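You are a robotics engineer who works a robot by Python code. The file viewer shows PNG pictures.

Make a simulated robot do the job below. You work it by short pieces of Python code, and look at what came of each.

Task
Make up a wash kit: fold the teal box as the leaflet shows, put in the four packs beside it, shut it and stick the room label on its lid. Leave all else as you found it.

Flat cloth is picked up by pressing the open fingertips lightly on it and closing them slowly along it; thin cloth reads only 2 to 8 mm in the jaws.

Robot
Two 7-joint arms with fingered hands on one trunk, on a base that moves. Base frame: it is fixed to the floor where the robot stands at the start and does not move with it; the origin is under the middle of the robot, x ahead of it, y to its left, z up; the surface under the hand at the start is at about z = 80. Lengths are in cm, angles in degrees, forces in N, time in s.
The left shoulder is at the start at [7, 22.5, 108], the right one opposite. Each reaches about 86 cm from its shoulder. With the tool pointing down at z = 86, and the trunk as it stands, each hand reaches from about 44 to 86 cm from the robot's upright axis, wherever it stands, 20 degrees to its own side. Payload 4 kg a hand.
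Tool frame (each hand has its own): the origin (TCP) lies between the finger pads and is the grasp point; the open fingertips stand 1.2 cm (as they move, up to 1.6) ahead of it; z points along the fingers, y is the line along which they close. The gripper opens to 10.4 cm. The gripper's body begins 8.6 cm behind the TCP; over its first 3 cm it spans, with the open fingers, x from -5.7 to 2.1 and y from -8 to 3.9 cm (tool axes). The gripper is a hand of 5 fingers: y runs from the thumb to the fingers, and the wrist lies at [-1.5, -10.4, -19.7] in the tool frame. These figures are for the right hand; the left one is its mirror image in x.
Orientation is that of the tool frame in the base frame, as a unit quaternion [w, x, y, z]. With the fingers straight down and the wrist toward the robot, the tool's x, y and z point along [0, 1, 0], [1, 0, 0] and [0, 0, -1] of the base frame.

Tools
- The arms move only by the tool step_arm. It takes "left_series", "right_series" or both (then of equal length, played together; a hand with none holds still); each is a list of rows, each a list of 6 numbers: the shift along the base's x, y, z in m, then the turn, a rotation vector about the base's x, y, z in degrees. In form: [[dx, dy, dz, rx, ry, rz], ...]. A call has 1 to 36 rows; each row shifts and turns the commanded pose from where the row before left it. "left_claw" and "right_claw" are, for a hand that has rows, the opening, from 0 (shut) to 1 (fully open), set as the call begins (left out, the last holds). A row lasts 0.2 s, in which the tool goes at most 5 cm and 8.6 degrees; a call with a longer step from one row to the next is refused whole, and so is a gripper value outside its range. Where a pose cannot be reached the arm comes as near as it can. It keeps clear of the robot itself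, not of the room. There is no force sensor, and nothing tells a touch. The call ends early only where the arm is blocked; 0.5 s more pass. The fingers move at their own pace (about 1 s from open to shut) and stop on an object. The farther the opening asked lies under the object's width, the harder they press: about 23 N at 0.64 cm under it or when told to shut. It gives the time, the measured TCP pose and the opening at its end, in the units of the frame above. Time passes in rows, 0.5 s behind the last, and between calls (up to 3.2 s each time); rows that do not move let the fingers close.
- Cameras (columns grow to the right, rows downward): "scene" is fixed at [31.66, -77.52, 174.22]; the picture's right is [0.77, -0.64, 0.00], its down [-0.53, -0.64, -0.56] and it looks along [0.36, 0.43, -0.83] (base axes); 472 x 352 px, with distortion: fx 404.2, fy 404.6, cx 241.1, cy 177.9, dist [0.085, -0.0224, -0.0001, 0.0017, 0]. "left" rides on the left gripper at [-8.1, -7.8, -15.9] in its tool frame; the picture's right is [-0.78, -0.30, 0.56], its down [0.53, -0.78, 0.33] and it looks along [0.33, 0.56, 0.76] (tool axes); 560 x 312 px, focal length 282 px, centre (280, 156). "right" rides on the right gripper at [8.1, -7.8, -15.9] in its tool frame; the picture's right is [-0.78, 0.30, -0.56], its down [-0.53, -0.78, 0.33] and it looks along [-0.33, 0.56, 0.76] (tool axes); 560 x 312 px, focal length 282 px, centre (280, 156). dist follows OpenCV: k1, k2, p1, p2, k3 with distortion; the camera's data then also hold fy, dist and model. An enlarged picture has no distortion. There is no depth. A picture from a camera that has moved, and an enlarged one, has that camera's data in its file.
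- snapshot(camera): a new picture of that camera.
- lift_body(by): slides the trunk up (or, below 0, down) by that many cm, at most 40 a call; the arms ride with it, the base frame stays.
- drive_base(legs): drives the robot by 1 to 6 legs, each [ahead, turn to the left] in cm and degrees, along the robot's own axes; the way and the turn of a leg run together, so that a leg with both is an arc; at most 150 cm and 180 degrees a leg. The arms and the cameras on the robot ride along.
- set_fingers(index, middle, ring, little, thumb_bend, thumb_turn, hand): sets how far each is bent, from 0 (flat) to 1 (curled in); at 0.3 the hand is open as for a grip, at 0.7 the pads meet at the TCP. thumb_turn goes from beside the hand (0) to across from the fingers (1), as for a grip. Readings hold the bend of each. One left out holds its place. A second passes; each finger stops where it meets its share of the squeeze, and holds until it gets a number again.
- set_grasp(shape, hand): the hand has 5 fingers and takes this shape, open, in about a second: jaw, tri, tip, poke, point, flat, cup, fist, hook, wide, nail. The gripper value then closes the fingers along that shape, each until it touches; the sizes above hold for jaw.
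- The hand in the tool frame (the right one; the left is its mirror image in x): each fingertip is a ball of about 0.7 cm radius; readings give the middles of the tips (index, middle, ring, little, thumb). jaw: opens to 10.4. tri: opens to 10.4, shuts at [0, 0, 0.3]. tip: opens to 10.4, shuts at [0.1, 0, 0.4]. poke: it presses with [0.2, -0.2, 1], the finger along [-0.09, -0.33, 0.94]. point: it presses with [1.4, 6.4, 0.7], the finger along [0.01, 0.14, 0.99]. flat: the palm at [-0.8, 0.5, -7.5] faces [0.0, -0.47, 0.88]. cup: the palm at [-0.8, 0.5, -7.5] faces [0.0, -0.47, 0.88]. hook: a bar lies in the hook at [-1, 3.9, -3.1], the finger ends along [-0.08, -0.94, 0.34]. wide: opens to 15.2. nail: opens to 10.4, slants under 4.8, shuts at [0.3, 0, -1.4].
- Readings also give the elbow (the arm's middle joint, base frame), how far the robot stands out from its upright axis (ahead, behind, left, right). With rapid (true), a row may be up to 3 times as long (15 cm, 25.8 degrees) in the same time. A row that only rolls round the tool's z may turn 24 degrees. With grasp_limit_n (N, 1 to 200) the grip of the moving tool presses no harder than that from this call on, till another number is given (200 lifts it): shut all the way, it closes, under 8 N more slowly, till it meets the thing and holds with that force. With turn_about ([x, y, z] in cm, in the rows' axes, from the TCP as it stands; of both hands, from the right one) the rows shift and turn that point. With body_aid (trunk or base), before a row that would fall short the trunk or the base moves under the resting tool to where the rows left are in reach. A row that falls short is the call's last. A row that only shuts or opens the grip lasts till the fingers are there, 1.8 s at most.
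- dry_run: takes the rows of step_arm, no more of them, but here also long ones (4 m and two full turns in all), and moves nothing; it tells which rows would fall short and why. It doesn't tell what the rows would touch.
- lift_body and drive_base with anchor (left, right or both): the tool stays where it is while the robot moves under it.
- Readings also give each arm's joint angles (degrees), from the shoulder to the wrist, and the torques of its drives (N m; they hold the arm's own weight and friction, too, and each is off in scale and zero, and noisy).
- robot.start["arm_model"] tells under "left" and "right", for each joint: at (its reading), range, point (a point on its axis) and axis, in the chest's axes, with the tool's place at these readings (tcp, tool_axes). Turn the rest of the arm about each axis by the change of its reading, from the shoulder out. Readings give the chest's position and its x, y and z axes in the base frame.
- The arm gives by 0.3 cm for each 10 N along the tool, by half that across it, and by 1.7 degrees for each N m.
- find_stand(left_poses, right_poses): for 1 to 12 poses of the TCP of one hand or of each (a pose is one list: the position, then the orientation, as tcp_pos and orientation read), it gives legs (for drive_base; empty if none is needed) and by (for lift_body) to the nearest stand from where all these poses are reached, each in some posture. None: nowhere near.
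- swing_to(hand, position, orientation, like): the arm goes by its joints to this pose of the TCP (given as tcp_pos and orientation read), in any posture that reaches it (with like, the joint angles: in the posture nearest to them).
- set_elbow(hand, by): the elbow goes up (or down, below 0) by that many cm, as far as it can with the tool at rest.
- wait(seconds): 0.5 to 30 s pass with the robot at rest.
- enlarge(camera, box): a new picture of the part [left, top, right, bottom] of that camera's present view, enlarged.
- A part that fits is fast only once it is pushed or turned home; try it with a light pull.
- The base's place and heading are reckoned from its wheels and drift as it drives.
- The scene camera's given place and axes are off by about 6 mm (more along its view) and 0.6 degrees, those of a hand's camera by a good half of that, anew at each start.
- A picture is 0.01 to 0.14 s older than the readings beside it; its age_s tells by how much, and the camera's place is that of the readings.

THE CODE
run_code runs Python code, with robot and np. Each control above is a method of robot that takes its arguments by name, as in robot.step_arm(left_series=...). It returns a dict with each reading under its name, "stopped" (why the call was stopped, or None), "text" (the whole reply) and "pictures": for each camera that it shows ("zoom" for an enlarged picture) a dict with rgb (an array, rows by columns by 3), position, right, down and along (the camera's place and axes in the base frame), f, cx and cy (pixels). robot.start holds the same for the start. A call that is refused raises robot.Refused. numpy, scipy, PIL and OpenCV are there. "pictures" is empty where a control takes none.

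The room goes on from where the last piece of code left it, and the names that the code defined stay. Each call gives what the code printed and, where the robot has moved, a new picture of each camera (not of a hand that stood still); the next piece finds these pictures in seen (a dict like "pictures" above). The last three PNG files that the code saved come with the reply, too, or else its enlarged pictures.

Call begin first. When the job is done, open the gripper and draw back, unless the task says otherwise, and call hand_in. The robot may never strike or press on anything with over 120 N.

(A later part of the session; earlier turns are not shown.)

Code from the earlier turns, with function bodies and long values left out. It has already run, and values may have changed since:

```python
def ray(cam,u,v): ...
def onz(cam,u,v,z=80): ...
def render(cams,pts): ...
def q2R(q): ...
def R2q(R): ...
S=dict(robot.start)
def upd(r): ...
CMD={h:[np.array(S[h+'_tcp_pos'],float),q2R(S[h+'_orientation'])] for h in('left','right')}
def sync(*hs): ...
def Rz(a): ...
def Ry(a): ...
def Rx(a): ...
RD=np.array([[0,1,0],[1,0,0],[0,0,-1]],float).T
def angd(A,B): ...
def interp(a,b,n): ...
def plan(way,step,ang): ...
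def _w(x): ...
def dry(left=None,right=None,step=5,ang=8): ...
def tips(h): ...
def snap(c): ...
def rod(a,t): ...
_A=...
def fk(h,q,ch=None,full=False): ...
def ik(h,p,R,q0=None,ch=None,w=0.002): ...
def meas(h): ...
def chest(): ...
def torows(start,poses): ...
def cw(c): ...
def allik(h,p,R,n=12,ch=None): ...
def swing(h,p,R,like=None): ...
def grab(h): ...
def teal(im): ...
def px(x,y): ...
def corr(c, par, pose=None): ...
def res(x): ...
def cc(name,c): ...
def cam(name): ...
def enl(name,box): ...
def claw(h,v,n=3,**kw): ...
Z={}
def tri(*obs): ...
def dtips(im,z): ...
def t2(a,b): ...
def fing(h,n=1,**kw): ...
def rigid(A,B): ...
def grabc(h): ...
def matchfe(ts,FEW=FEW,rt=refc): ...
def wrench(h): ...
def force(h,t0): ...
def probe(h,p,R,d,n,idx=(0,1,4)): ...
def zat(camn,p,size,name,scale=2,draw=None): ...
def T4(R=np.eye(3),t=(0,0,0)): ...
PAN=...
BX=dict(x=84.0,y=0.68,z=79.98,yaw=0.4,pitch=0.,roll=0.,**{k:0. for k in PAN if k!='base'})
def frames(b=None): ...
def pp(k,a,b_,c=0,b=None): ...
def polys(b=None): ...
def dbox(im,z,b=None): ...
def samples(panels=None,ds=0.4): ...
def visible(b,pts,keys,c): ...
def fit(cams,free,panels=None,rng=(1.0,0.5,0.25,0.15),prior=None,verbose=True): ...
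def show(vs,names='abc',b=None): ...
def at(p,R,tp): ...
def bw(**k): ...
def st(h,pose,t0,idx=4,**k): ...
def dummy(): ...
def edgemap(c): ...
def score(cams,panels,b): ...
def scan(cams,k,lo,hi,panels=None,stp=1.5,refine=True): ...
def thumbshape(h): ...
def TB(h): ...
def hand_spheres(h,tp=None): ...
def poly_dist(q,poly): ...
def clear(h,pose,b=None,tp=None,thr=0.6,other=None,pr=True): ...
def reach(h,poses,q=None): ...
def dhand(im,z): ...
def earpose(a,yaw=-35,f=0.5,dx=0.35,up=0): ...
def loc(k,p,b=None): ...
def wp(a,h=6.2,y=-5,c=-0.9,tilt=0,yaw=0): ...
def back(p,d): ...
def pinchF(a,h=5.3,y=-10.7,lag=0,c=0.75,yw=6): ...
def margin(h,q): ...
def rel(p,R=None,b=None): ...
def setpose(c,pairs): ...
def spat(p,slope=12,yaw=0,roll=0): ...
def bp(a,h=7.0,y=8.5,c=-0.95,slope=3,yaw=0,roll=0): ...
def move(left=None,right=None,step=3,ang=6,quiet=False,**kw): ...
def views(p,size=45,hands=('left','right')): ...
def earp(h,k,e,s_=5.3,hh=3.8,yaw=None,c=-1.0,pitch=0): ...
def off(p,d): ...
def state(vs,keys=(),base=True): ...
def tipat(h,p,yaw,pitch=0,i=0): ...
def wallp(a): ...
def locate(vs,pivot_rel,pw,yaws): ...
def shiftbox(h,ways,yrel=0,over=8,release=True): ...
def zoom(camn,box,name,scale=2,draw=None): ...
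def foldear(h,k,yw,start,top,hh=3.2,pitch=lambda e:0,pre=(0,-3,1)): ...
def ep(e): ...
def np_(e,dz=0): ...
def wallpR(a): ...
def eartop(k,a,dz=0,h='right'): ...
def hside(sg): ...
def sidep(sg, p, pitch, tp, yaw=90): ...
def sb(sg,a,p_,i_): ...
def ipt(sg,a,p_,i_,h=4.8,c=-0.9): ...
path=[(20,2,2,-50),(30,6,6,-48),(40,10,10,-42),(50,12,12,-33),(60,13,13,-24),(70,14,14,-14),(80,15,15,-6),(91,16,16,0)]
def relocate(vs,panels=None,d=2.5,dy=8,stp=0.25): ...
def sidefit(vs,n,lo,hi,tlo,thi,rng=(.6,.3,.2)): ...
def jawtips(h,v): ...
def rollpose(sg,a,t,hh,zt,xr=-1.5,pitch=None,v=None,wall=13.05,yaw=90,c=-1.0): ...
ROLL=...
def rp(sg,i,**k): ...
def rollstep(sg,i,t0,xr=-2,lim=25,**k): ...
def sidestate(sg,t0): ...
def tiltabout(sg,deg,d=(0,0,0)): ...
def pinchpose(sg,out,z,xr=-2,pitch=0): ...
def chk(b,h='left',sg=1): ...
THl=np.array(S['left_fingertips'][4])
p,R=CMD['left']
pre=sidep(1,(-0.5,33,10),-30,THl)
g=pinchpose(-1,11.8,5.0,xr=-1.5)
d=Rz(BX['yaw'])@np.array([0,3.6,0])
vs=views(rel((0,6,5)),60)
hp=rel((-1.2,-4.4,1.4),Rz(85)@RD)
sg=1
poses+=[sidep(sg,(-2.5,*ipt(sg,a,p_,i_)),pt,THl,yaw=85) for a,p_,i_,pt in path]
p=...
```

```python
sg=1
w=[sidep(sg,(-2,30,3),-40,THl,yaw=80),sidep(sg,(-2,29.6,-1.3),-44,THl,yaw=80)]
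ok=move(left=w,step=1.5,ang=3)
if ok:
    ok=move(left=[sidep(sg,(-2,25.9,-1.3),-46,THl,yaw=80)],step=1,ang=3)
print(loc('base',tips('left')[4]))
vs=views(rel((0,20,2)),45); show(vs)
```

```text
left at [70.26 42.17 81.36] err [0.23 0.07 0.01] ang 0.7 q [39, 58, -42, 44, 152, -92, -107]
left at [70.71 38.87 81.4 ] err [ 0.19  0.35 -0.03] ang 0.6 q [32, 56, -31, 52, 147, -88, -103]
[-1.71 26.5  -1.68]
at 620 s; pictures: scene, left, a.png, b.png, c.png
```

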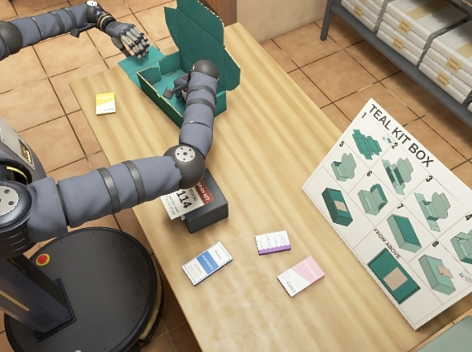

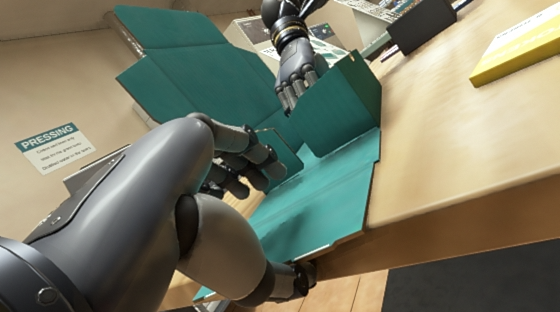

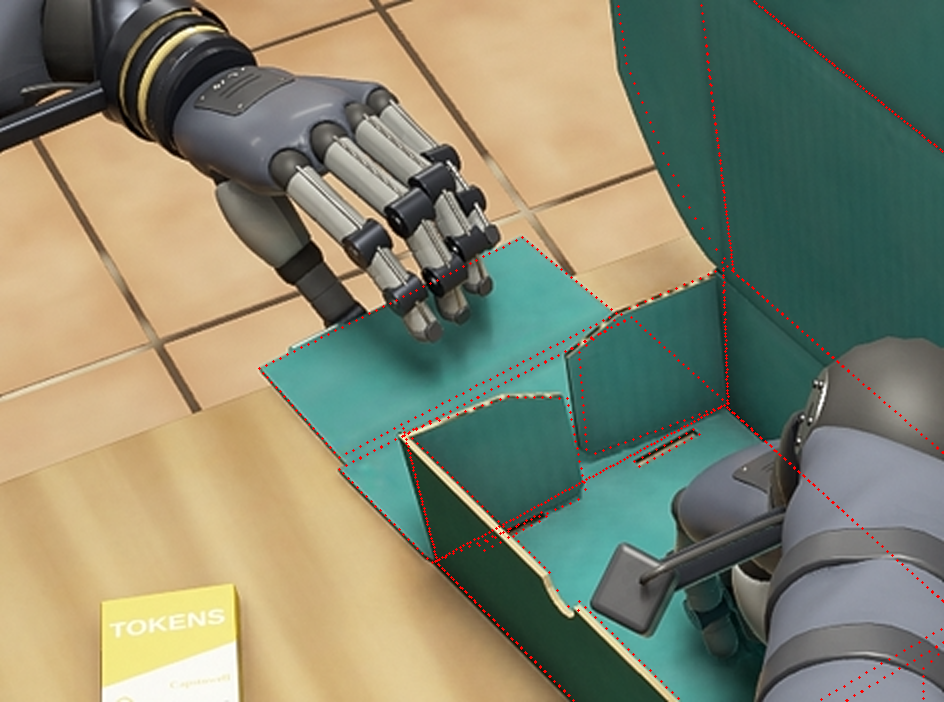

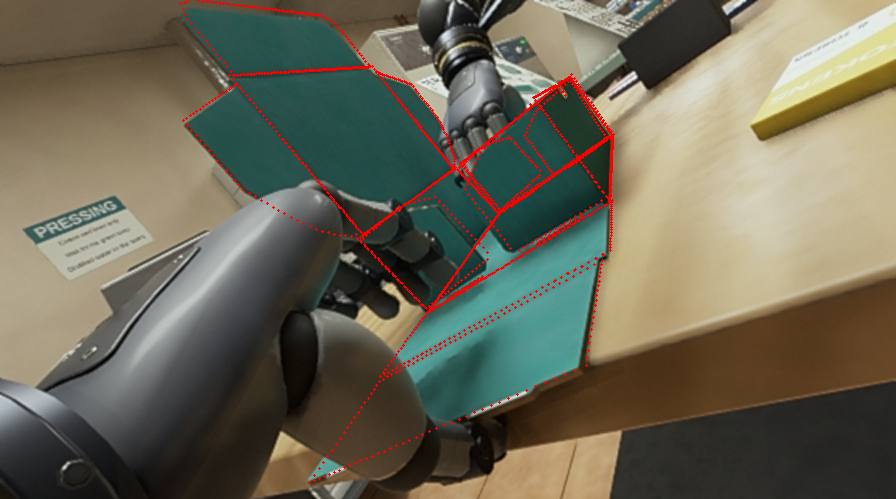

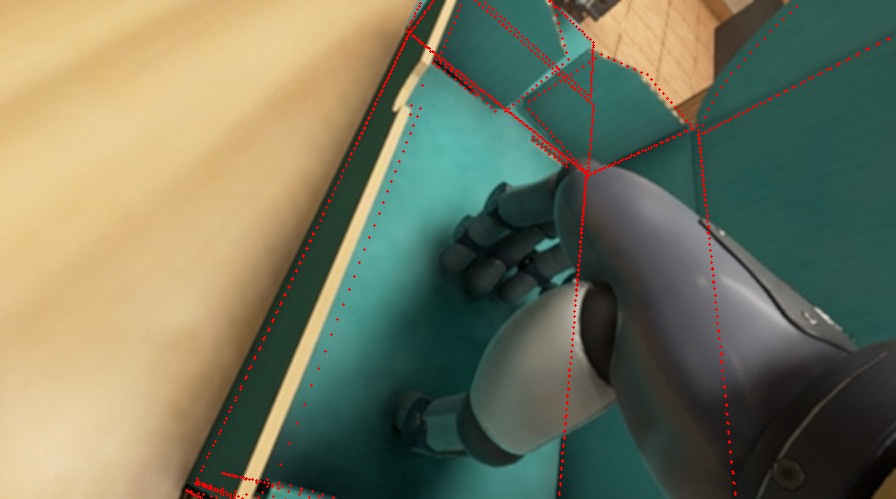

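```python
fit(vs,['x','y','yaw','F','B','lid','eFL','eBL'],list(PAN),rng=(.6,.3,.15))
THl=np.array(S['left_fingertips'][4]); print(THl)
w=[sidep(sg,(-2.3,25.6,1.3),-47,THl,yaw=82)]+[sidep(sg,(-2.5,*ipt(sg,a,p_,i_)),pt,THl,yaw=85) for a,p_,i_,pt in path[:5]]
move(left=w,step=1.2,ang=4)
vs=views(rel((0,15,5)),45); sidefit(vs,'L',45,75,5,40); show(vs)
```

```text
fit {'x': 75.71, 'y': 15.38, 'yaw': 8.65, 'F': 88.59, 'B': 88.96, 'lid': -3.24, 'eFL': 98.44, 'eBL': 82.35} n 747 inl 0.71
[ 0.12 -4.02  0.32]
left at [71.51 28.77 93.95] err [0.16 0.13 0.11] ang 0.4 q [45, 61, -32, 87, 123, -76, -64]
side L outer 64.3 spine total 18.0
at 624 s; pictures: scene, left, a.png, b.png, c.png
```

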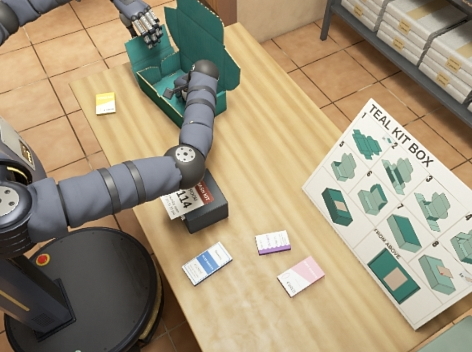

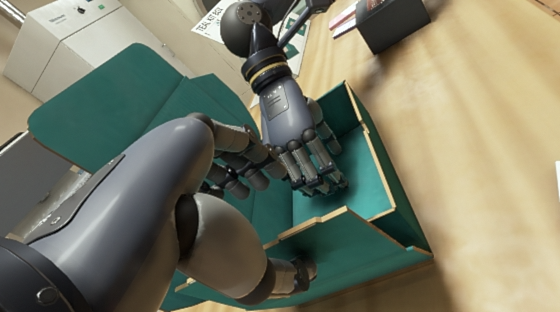

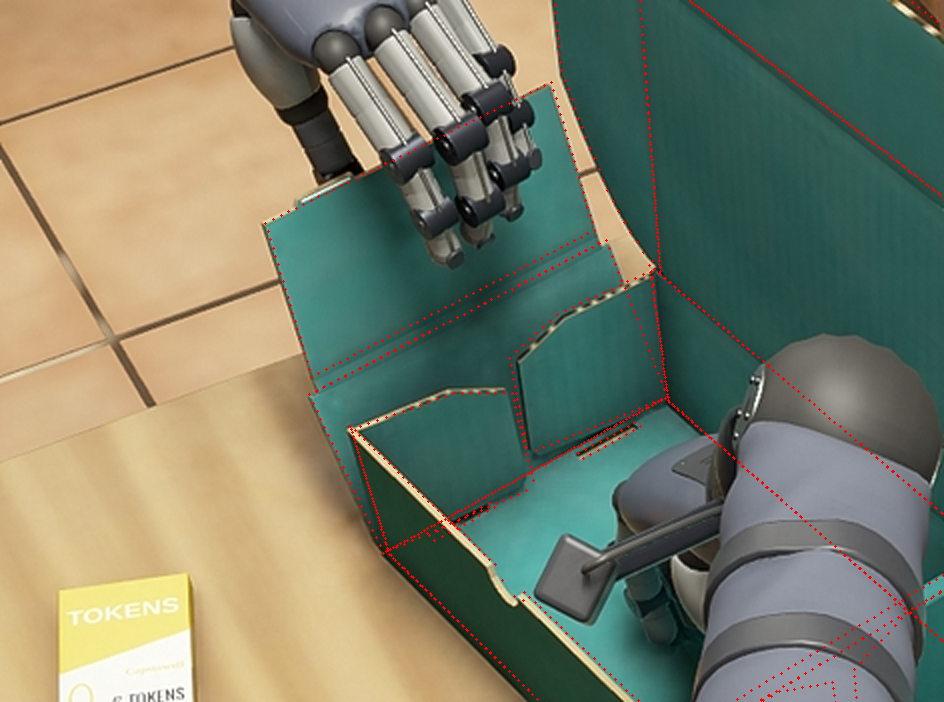

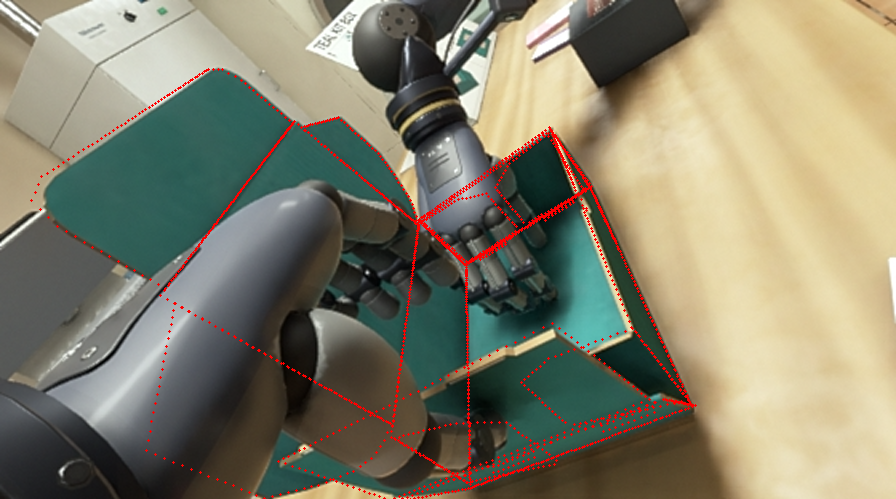

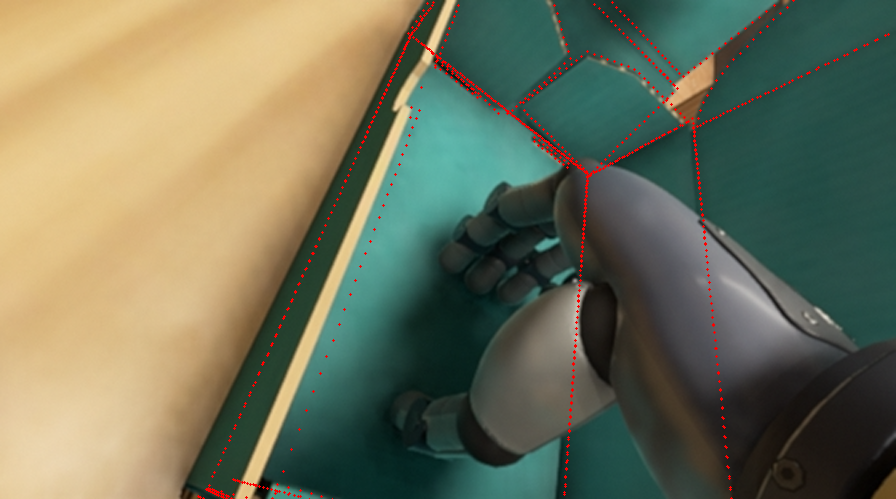

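```python
w=[sidep(sg,(-2.5,*ipt(sg,a,p_,i_)),pt,THl,yaw=85) for a,p_,i_,pt in path[5:]]
for p,(a,p_,i_,pt) in zip(w,path[5:]): clear('left',p,sb(sg,a,p_,i_))
move(left=w,step=0.8,ang=3)
vs=views(rel((0,12,7)),45); sidefit(vs,'L',75,100,5,50); show(vs)
for i in (0,4,7,10,13): 
    p,v,pt=rp(sg,i,xr=-2); a,t=ROLL[i][:2]; print(i,round(v,2),round(pt),end=' '); clear('left',p,sb(sg,a,t/2,t/2),tp=jawtips('left',v))
```

```text
thT/IL:-0.4 th3/IL:0.4
thT/IL:-0.4 th3/IL:0.4
thT/IL:-0.4 th3/IL:0.5
left at [72.65 20.95 92.98] err [ 0.07  0.1  -0.06] ang 0.4 q [64, 50, -49, 93, 98, -83, -39]
side L outer 88.7 spine total 38.2
0 0.55 -48 rin3/IL:-0.8 rin2/IL:-0.8 mid2/IL:-0.7 mid3/IL:-0.7 ind2/IL:-0.6 ind3/IL:-0.6 indT/IL:0.2 midT/IL:0.2 rinT/IL:0.2 lit3/IL:0.4 litT/IL:0.4 lit2/IL:0.6
4 0.55 -45 indT/IL:0.2 midT/IL:0.2 rinT/IL:0.6
7 0.55 -33 indT/IL:0.2 midT/IL:0.2 thT/SL:0.3 rinT/IL:0.6
10 0.48 -10 thT/SL:0.2 indT/IL:0.2 midT/IL:0.2 rinT/IL:0.5
13 0.2 -1 thT/SL:0.2 indT/IL:0.2 midT/IL:0.2 rinT/IL:0.3 midT/eFL:0.6
at 627 s; pictures: scene, left, a.png, b.png, c.png
```

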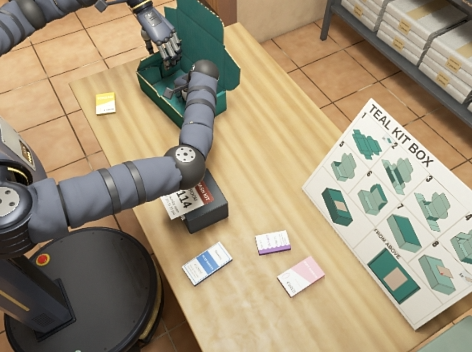

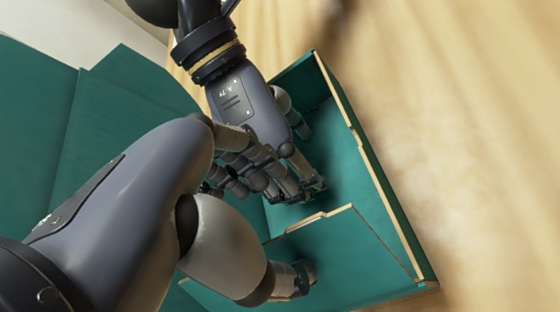

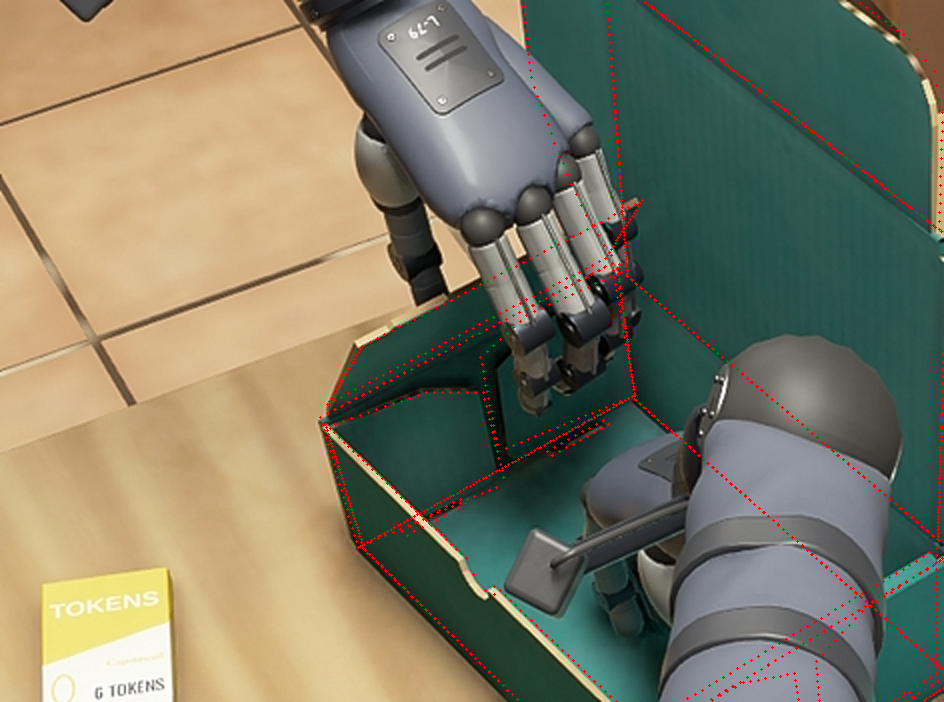

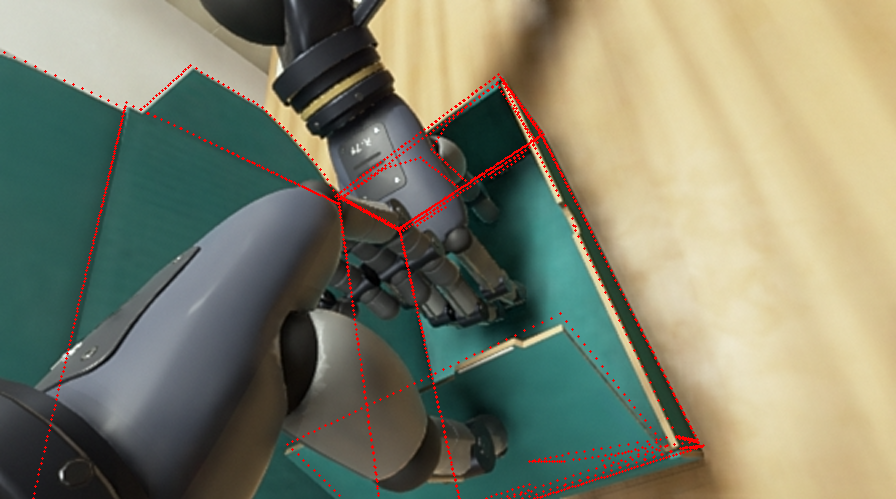

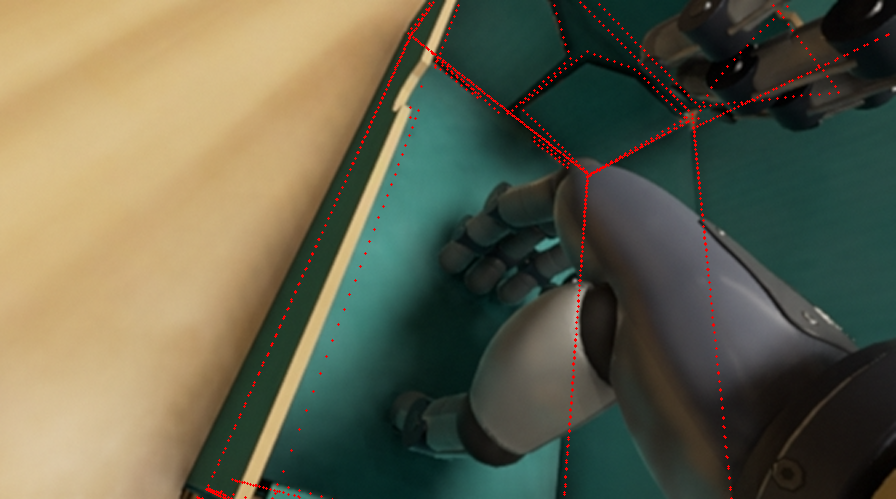

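```python
w=[sidep(sg,(-2.5,*ipt(sg,a,p_,i_)),pt,THl,yaw=85) for a,p_,i_,pt in [(80,11,11,-6),(70,6,6,-14),(60,2,2,-22),(52,0,0,-28)]]
p=w[-1]
w+=[off(p,(0,1.2,6))]
move(left=w,step=1.2,ang=4)
vs=views(rel((0,12,7)),50); sidefit(vs,'L',45,75,0,25)
fit(vs,['x','y','yaw','F','B','lid','eFL','eBL','SL','IL'],list(PAN),rng=(.6,.3,.15)); show(vs)
```

```text
left at [70.81 33.58 97.89] err [0.2  0.14 0.01] ang 0.5 q [47, 64, -28, 80, 130, -83, -68]
side L outer 54.7 spine total 12.7
fit {'x': 75.64, 'y': 15.46, 'yaw': 8.64, 'F': 90.7, 'B': 87.82, 'lid': -0.29, 'eFL': 96.43, 'eBL': 89.99, 'SL': 56.39, 'IL': 3.12} n 733 inl 0.74
at 631 s; pictures: scene, left, a.png, b.png, c.png
```

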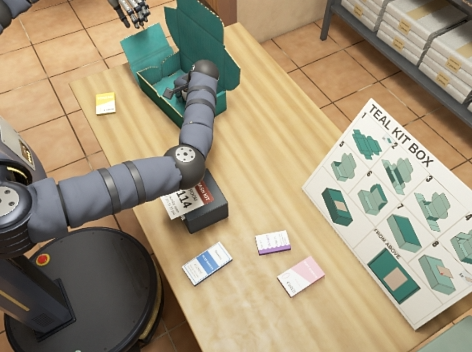

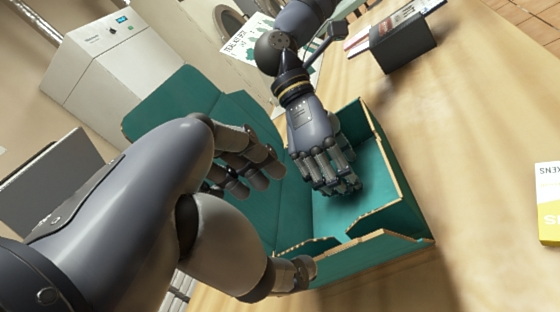

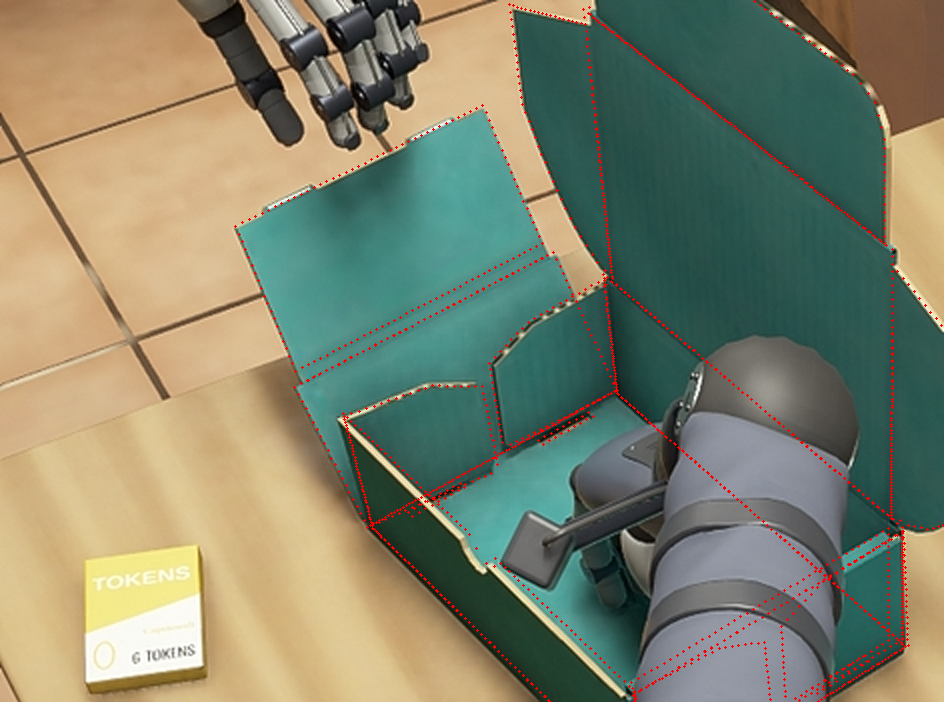

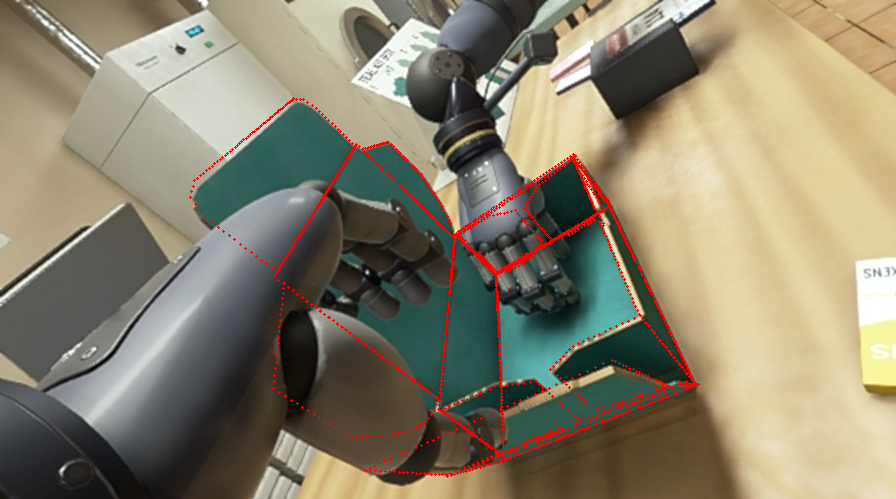

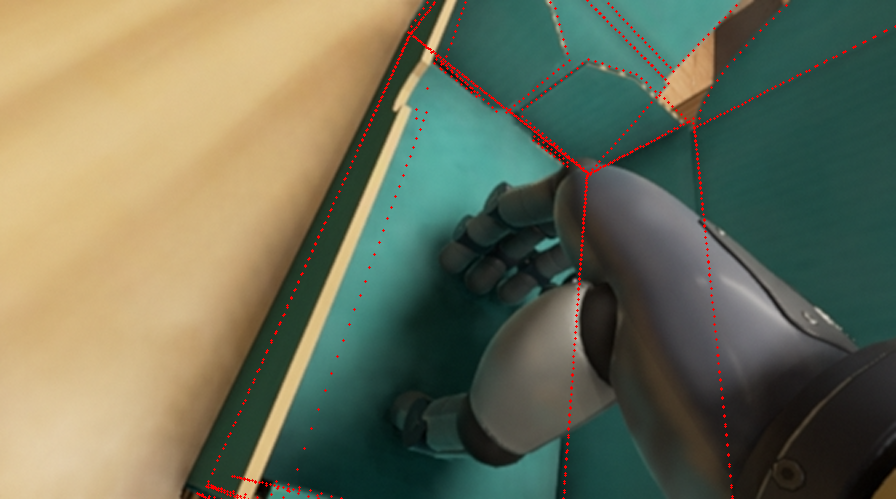

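```python
claw('left',0.55,n=3)
p0=rp(sg,0,xr=-2)[0]
w=[off(p0,(0,3,6.5)),off(p0,(0,2,1.5))]
for p in w: clear('left',p)
q=reach('left',w+[rp(sg,i,xr=-2)[0] for i in range(0,9,2)])
```

```text
ik [  40.   54.  -12.   53.  135. -105.  -84.] e 0.0 a 0.0 elbow [40. 49. 97.]
  ik [  37.   51.  -12.   50.  132. -105.  -90.] e 0.0 a 0.0 elbow [40. 48. 95.]
  ik [  34.   49.  -11.   53.  131. -102.  -90.] e 0.0 a 0.0 elbow [40. 47. 94.]
  ik [ 32.  47.  -7.  66. 129. -95. -81.] e 0.0 a 0.0 elbow [39. 46. 93.]
  ik [ 31.  44.  -8.  75. 124. -89. -76.] e 0.0 a 0.0 elbow [40. 45. 91.]
  ik [ 30.  43. -10.  77. 121. -86. -75.] e 0.0 a 0.0 elbow [40. 44. 91.]
  ik [ 38.  50. -25.  83. 114. -80. -68.] e 0.0 a 0.0 elbow [41. 47. 95.]
at 631 s; pictures: scene
```

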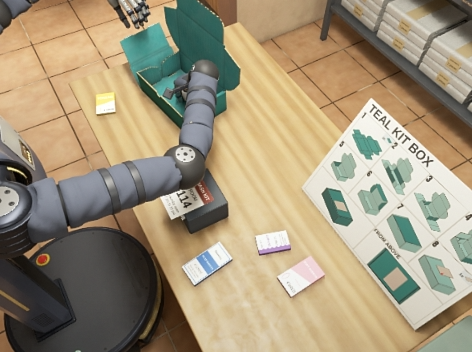

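```python
ok=move(left=w,step=1.5,ang=4)
t0=wrench('left')[1]
if ok: ok=move(left=[rp(sg,i,xr=-2)[0] for i in range(0,9)],step=0.7,ang=3)
sidestate(sg,t0)
vs=views(rel((0,8,6)),45); sidefit(vs,'L',80,100,70,110); show(vs)
```

```text
left at [70.19 39.51 89.12] err [ 0.26 -0.18 -0.03] ang 0.7 q [41, 54, -24, 48, 140, -103, -94]
left at [72.47 25.   87.62] err [ 0.29  0.08 -0.16] ang 0.6 q [44, 55, -38, 82, 122, -75, -72]
w 5.77 out [ 6.5   6.39  6.68 13.07] z [8.82 8.92 9.25 5.83] F [-0.8  1.9  1.8]
side L outer 90.8 spine total 90.5
at 641 s; pictures: scene, left, a.png, b.png, c.png
```

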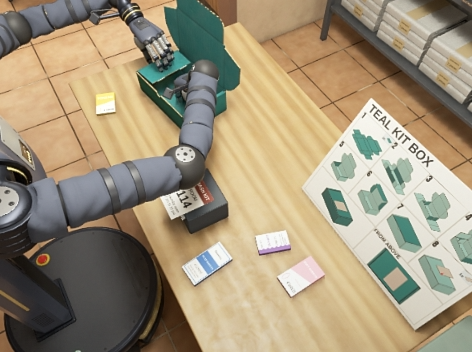

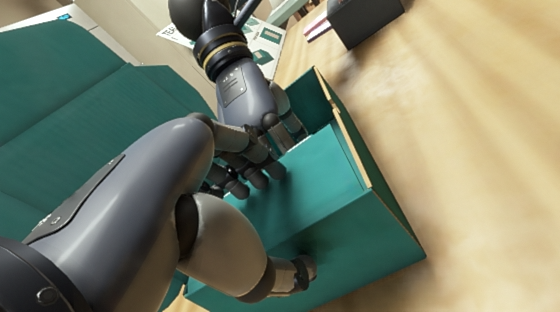

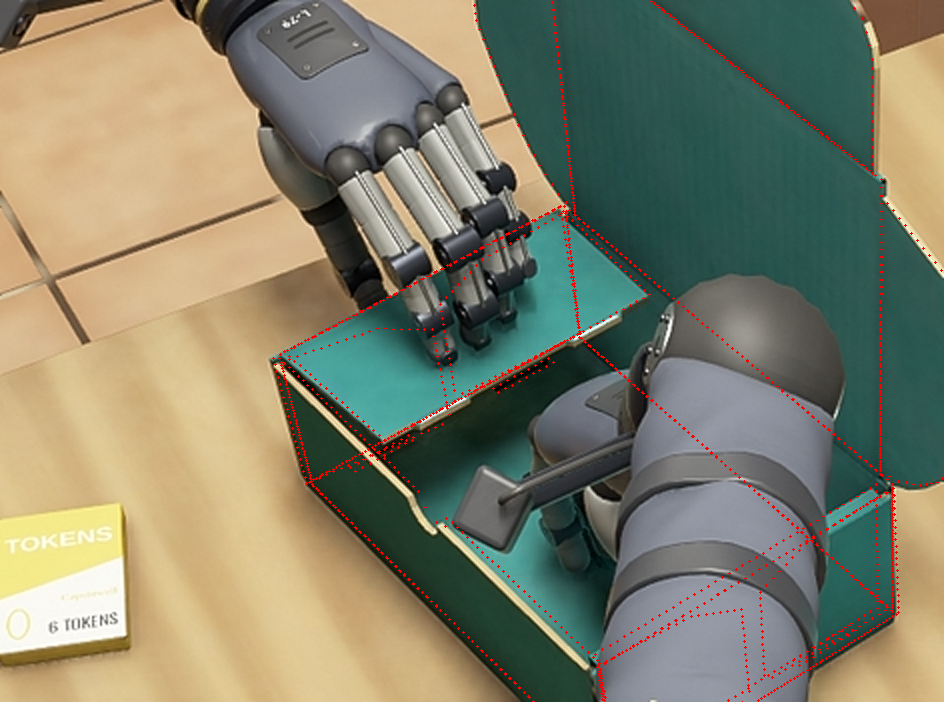

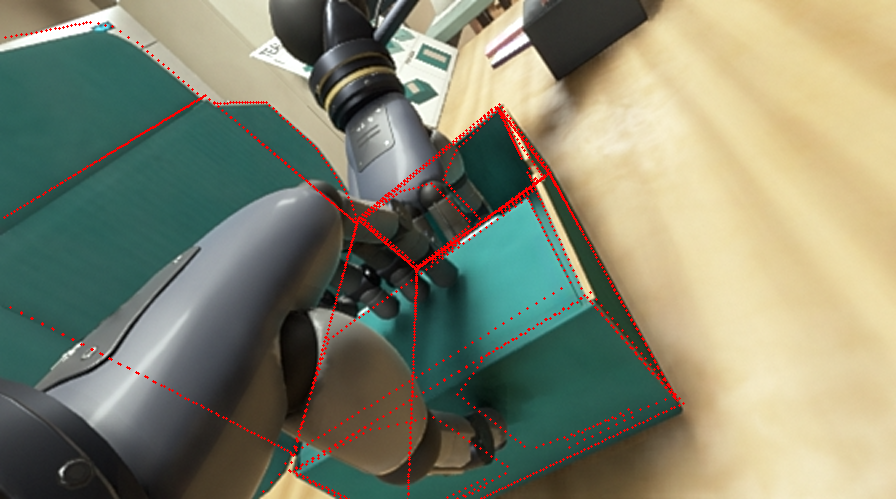

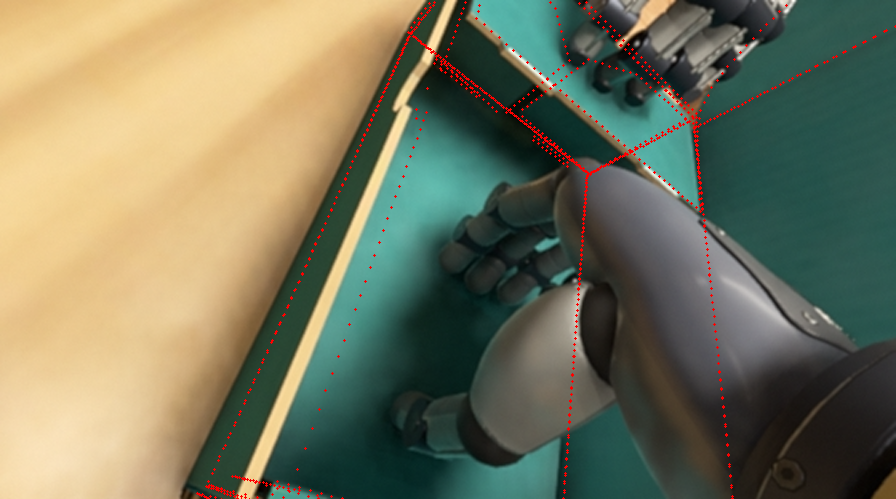

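```python
for i in range(9,14): rollstep(sg,i,t0)
vs=views(rel((0,8,4)),40); sidefit(vs,'L',84,96,140,180); show(vs)
```

```text
105 v 0.52 w 5.5 out [ 6.23  6.35  6.35 13.07] z [7.45 7.47 7.91 5.43] F [-2.2  1.5  2. ]
120 v 0.48 w 4.99 out [ 6.71  6.71  6.75 13.17] z [6.39 6.36 6.8  5.3 ] F [-2.4  0.7  2.5]
135 v 0.40 w 4.06 out [ 7.75  7.51  7.99 12.94] z [5.01 5.11 5.47 4.87] F [-3.5  0.1  3.1]
150 v 0.30 w 3.39 out [ 8.55  8.43  8.73 12.95] z [4.37 4.48 4.77 4.47] F [-2.  -0.5  3.1]
165 v 0.20 w 2.53 out [ 9.49  9.45  9.61 12.86] z [4.16 4.1  4.47 4.18] F [-2.5  0.5  0.7]
side L outer 91.1 spine total 151.2
at 646 s; pictures: scene, left, a.png, b.png, c.png
```

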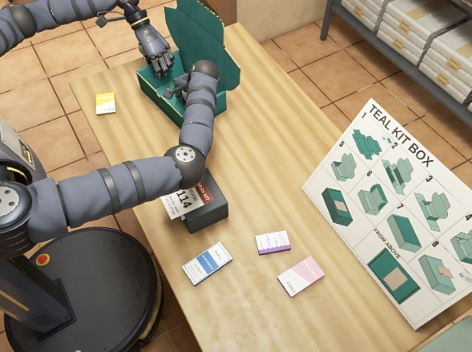

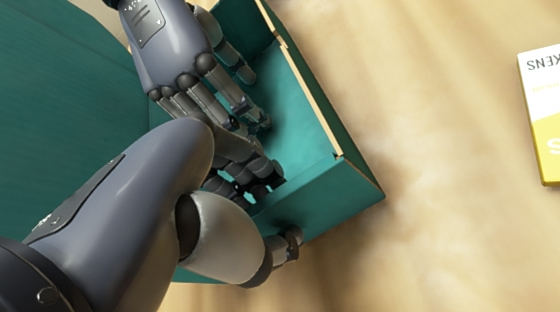

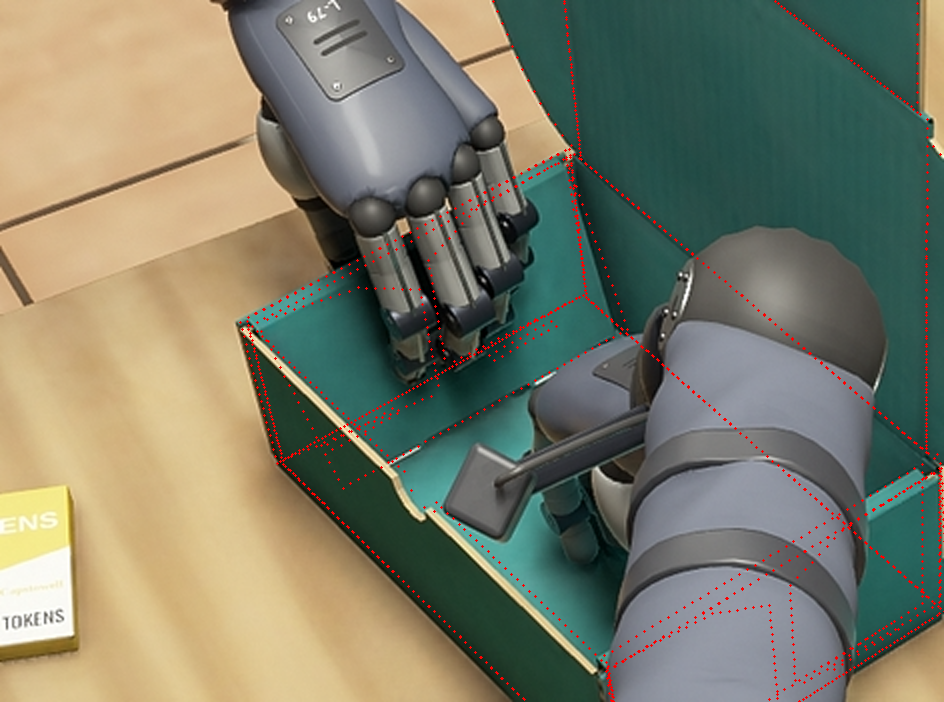

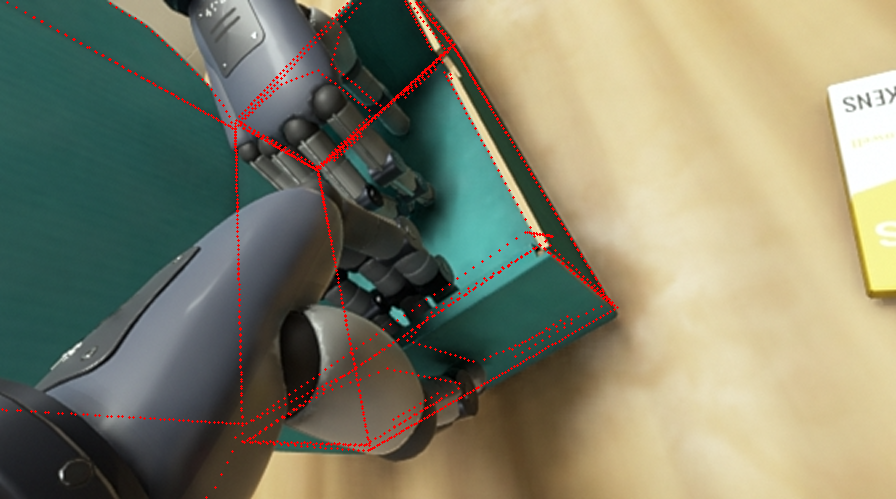

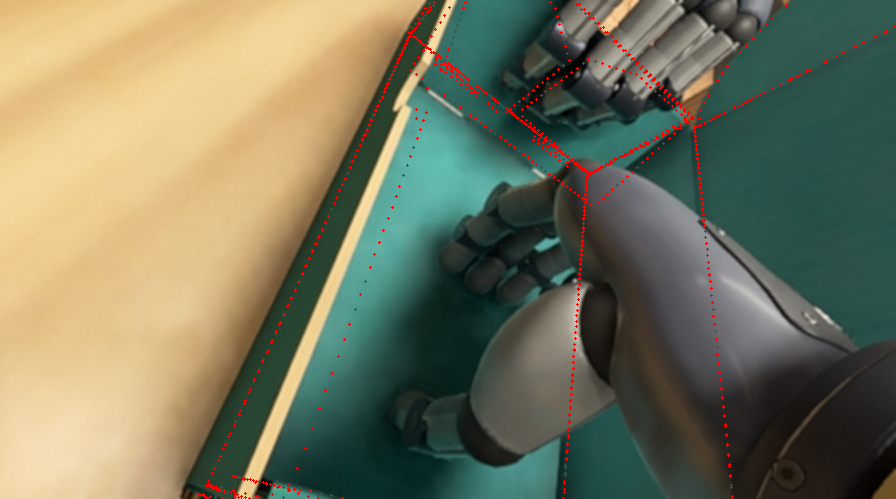

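```python
move(left=pinchpose(sg,11.4,4.2),left_claw=0.12,step=0.3,grasp_limit_n=25,quiet=True); claw('left',0.12,n=3); sidestate(sg,t0)
move(left=pinchpose(sg,11.1,4.2),left_claw=0.27,step=0.3,quiet=True); sidestate(sg,t0)
move(left=pinchpose(sg,10.9,3.0),step=0.4,quiet=True); sidestate(sg,t0)
move(left=pinchpose(sg,10.9,2.0),step=0.4,quiet=True); sidestate(sg,t0)
vs=views(rel((0,8,4)),35); sidefit(vs,'L',84,96,140,180); show(vs)
```

```text
w 1.75 out [ 9.77  9.7   9.78 12.8 ] z [4.11 4.17 4.57 4.29] F [-2.4 -2.9  0. ]
w 2.33 out [ 9.37  9.35  9.44 13.11] z [4.19 4.15 4.65 4.33] F [-2.5  0.3  1.8]
w 2.66 out [ 9.21  8.88  9.33 12.99] z [3.13 3.2  3.55 3.3 ] F [-3.3  2.5  4. ]
w 2.68 out [ 8.98  8.86  9.06 12.94] z [2.08 2.18 2.56 2.23] F [-2.5  1.   3.2]
side L outer 89.6 spine total 163.1
at 651 s; pictures: scene, left, a.png, b.png, c.png
```

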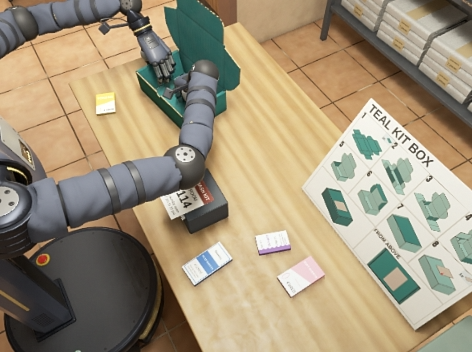

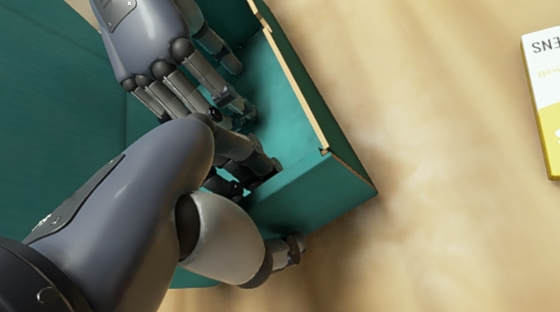

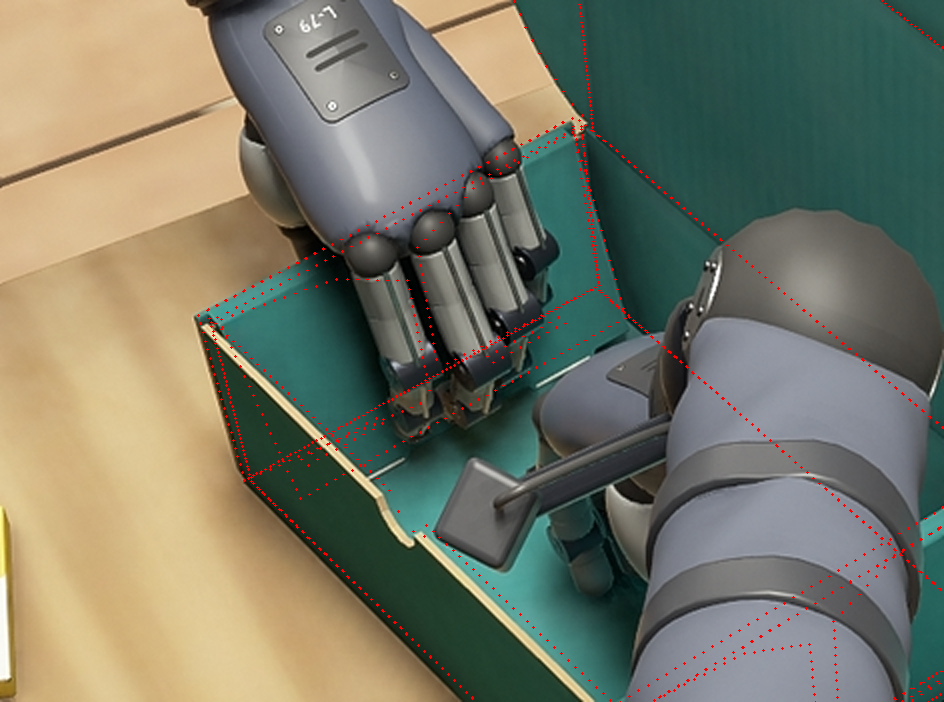

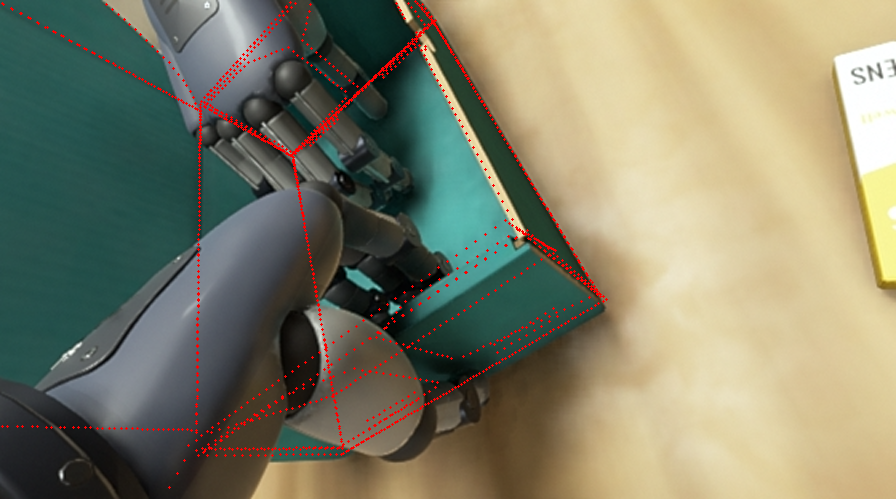

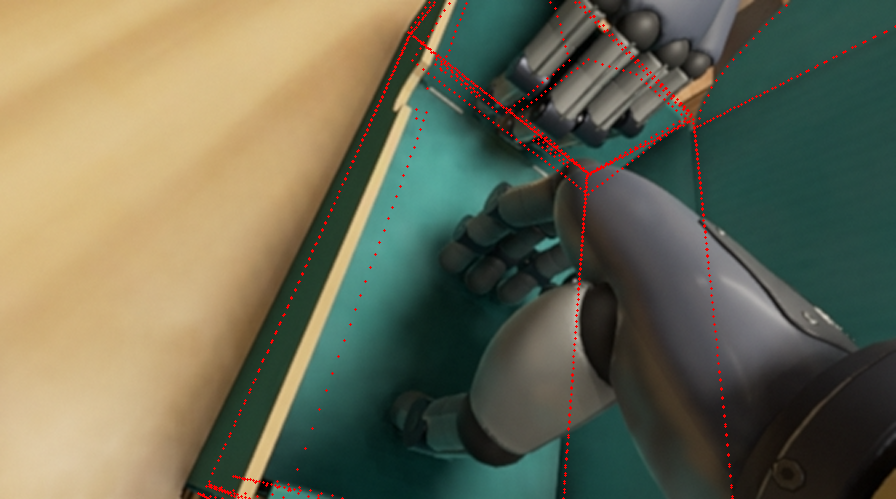

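```python
p,R=CMD['right']; move(right=(p+[0,0,-0.5],R),step=0.3,quiet=True)
move(left=pinchpose(sg,11.3,2.0),left_claw=0.15,step=0.2,grasp_limit_n=30,quiet=True); claw('left',0.15,n=3); sidestate(sg,t0)
move(left=pinchpose(sg,11.6,2.0),left_claw=0.0,step=0.15,quiet=True); claw('left',0,n=4); sidestate(sg,t0)
move(left=pinchpose(sg,11.9,2.0),step=0.15,quiet=True); claw('left',0,n=3); sidestate(sg,t0)
vs=views(rel((0,8,4)),35); 
Z['a']=zat('scene',rel((0,10,2)),24,'a.png',2); Z['b']=zat('right',rel((0,11,1)),22,'b.png',2); Z['c']=zat('left',rel((-4,11,4)),22,'c.png',2)
```

```text
w 2.22 out [ 9.79  9.62  9.73 12.74] z [1.95 2.   2.41 2.26] F [-4.4  1.6  0.2]
w 1.69 out [10.34 10.21 10.22 12.79] z [1.93 2.08 2.3  2.11] F [-4.7  1.6  1.5]
w 1.12 out [10.92 10.79 10.77 12.81] z [1.91 1.93 2.44 2.15] F [-4.5  1.6 -0.7]
at 659 s; pictures: scene, left, a.png, b.png, c.png
```

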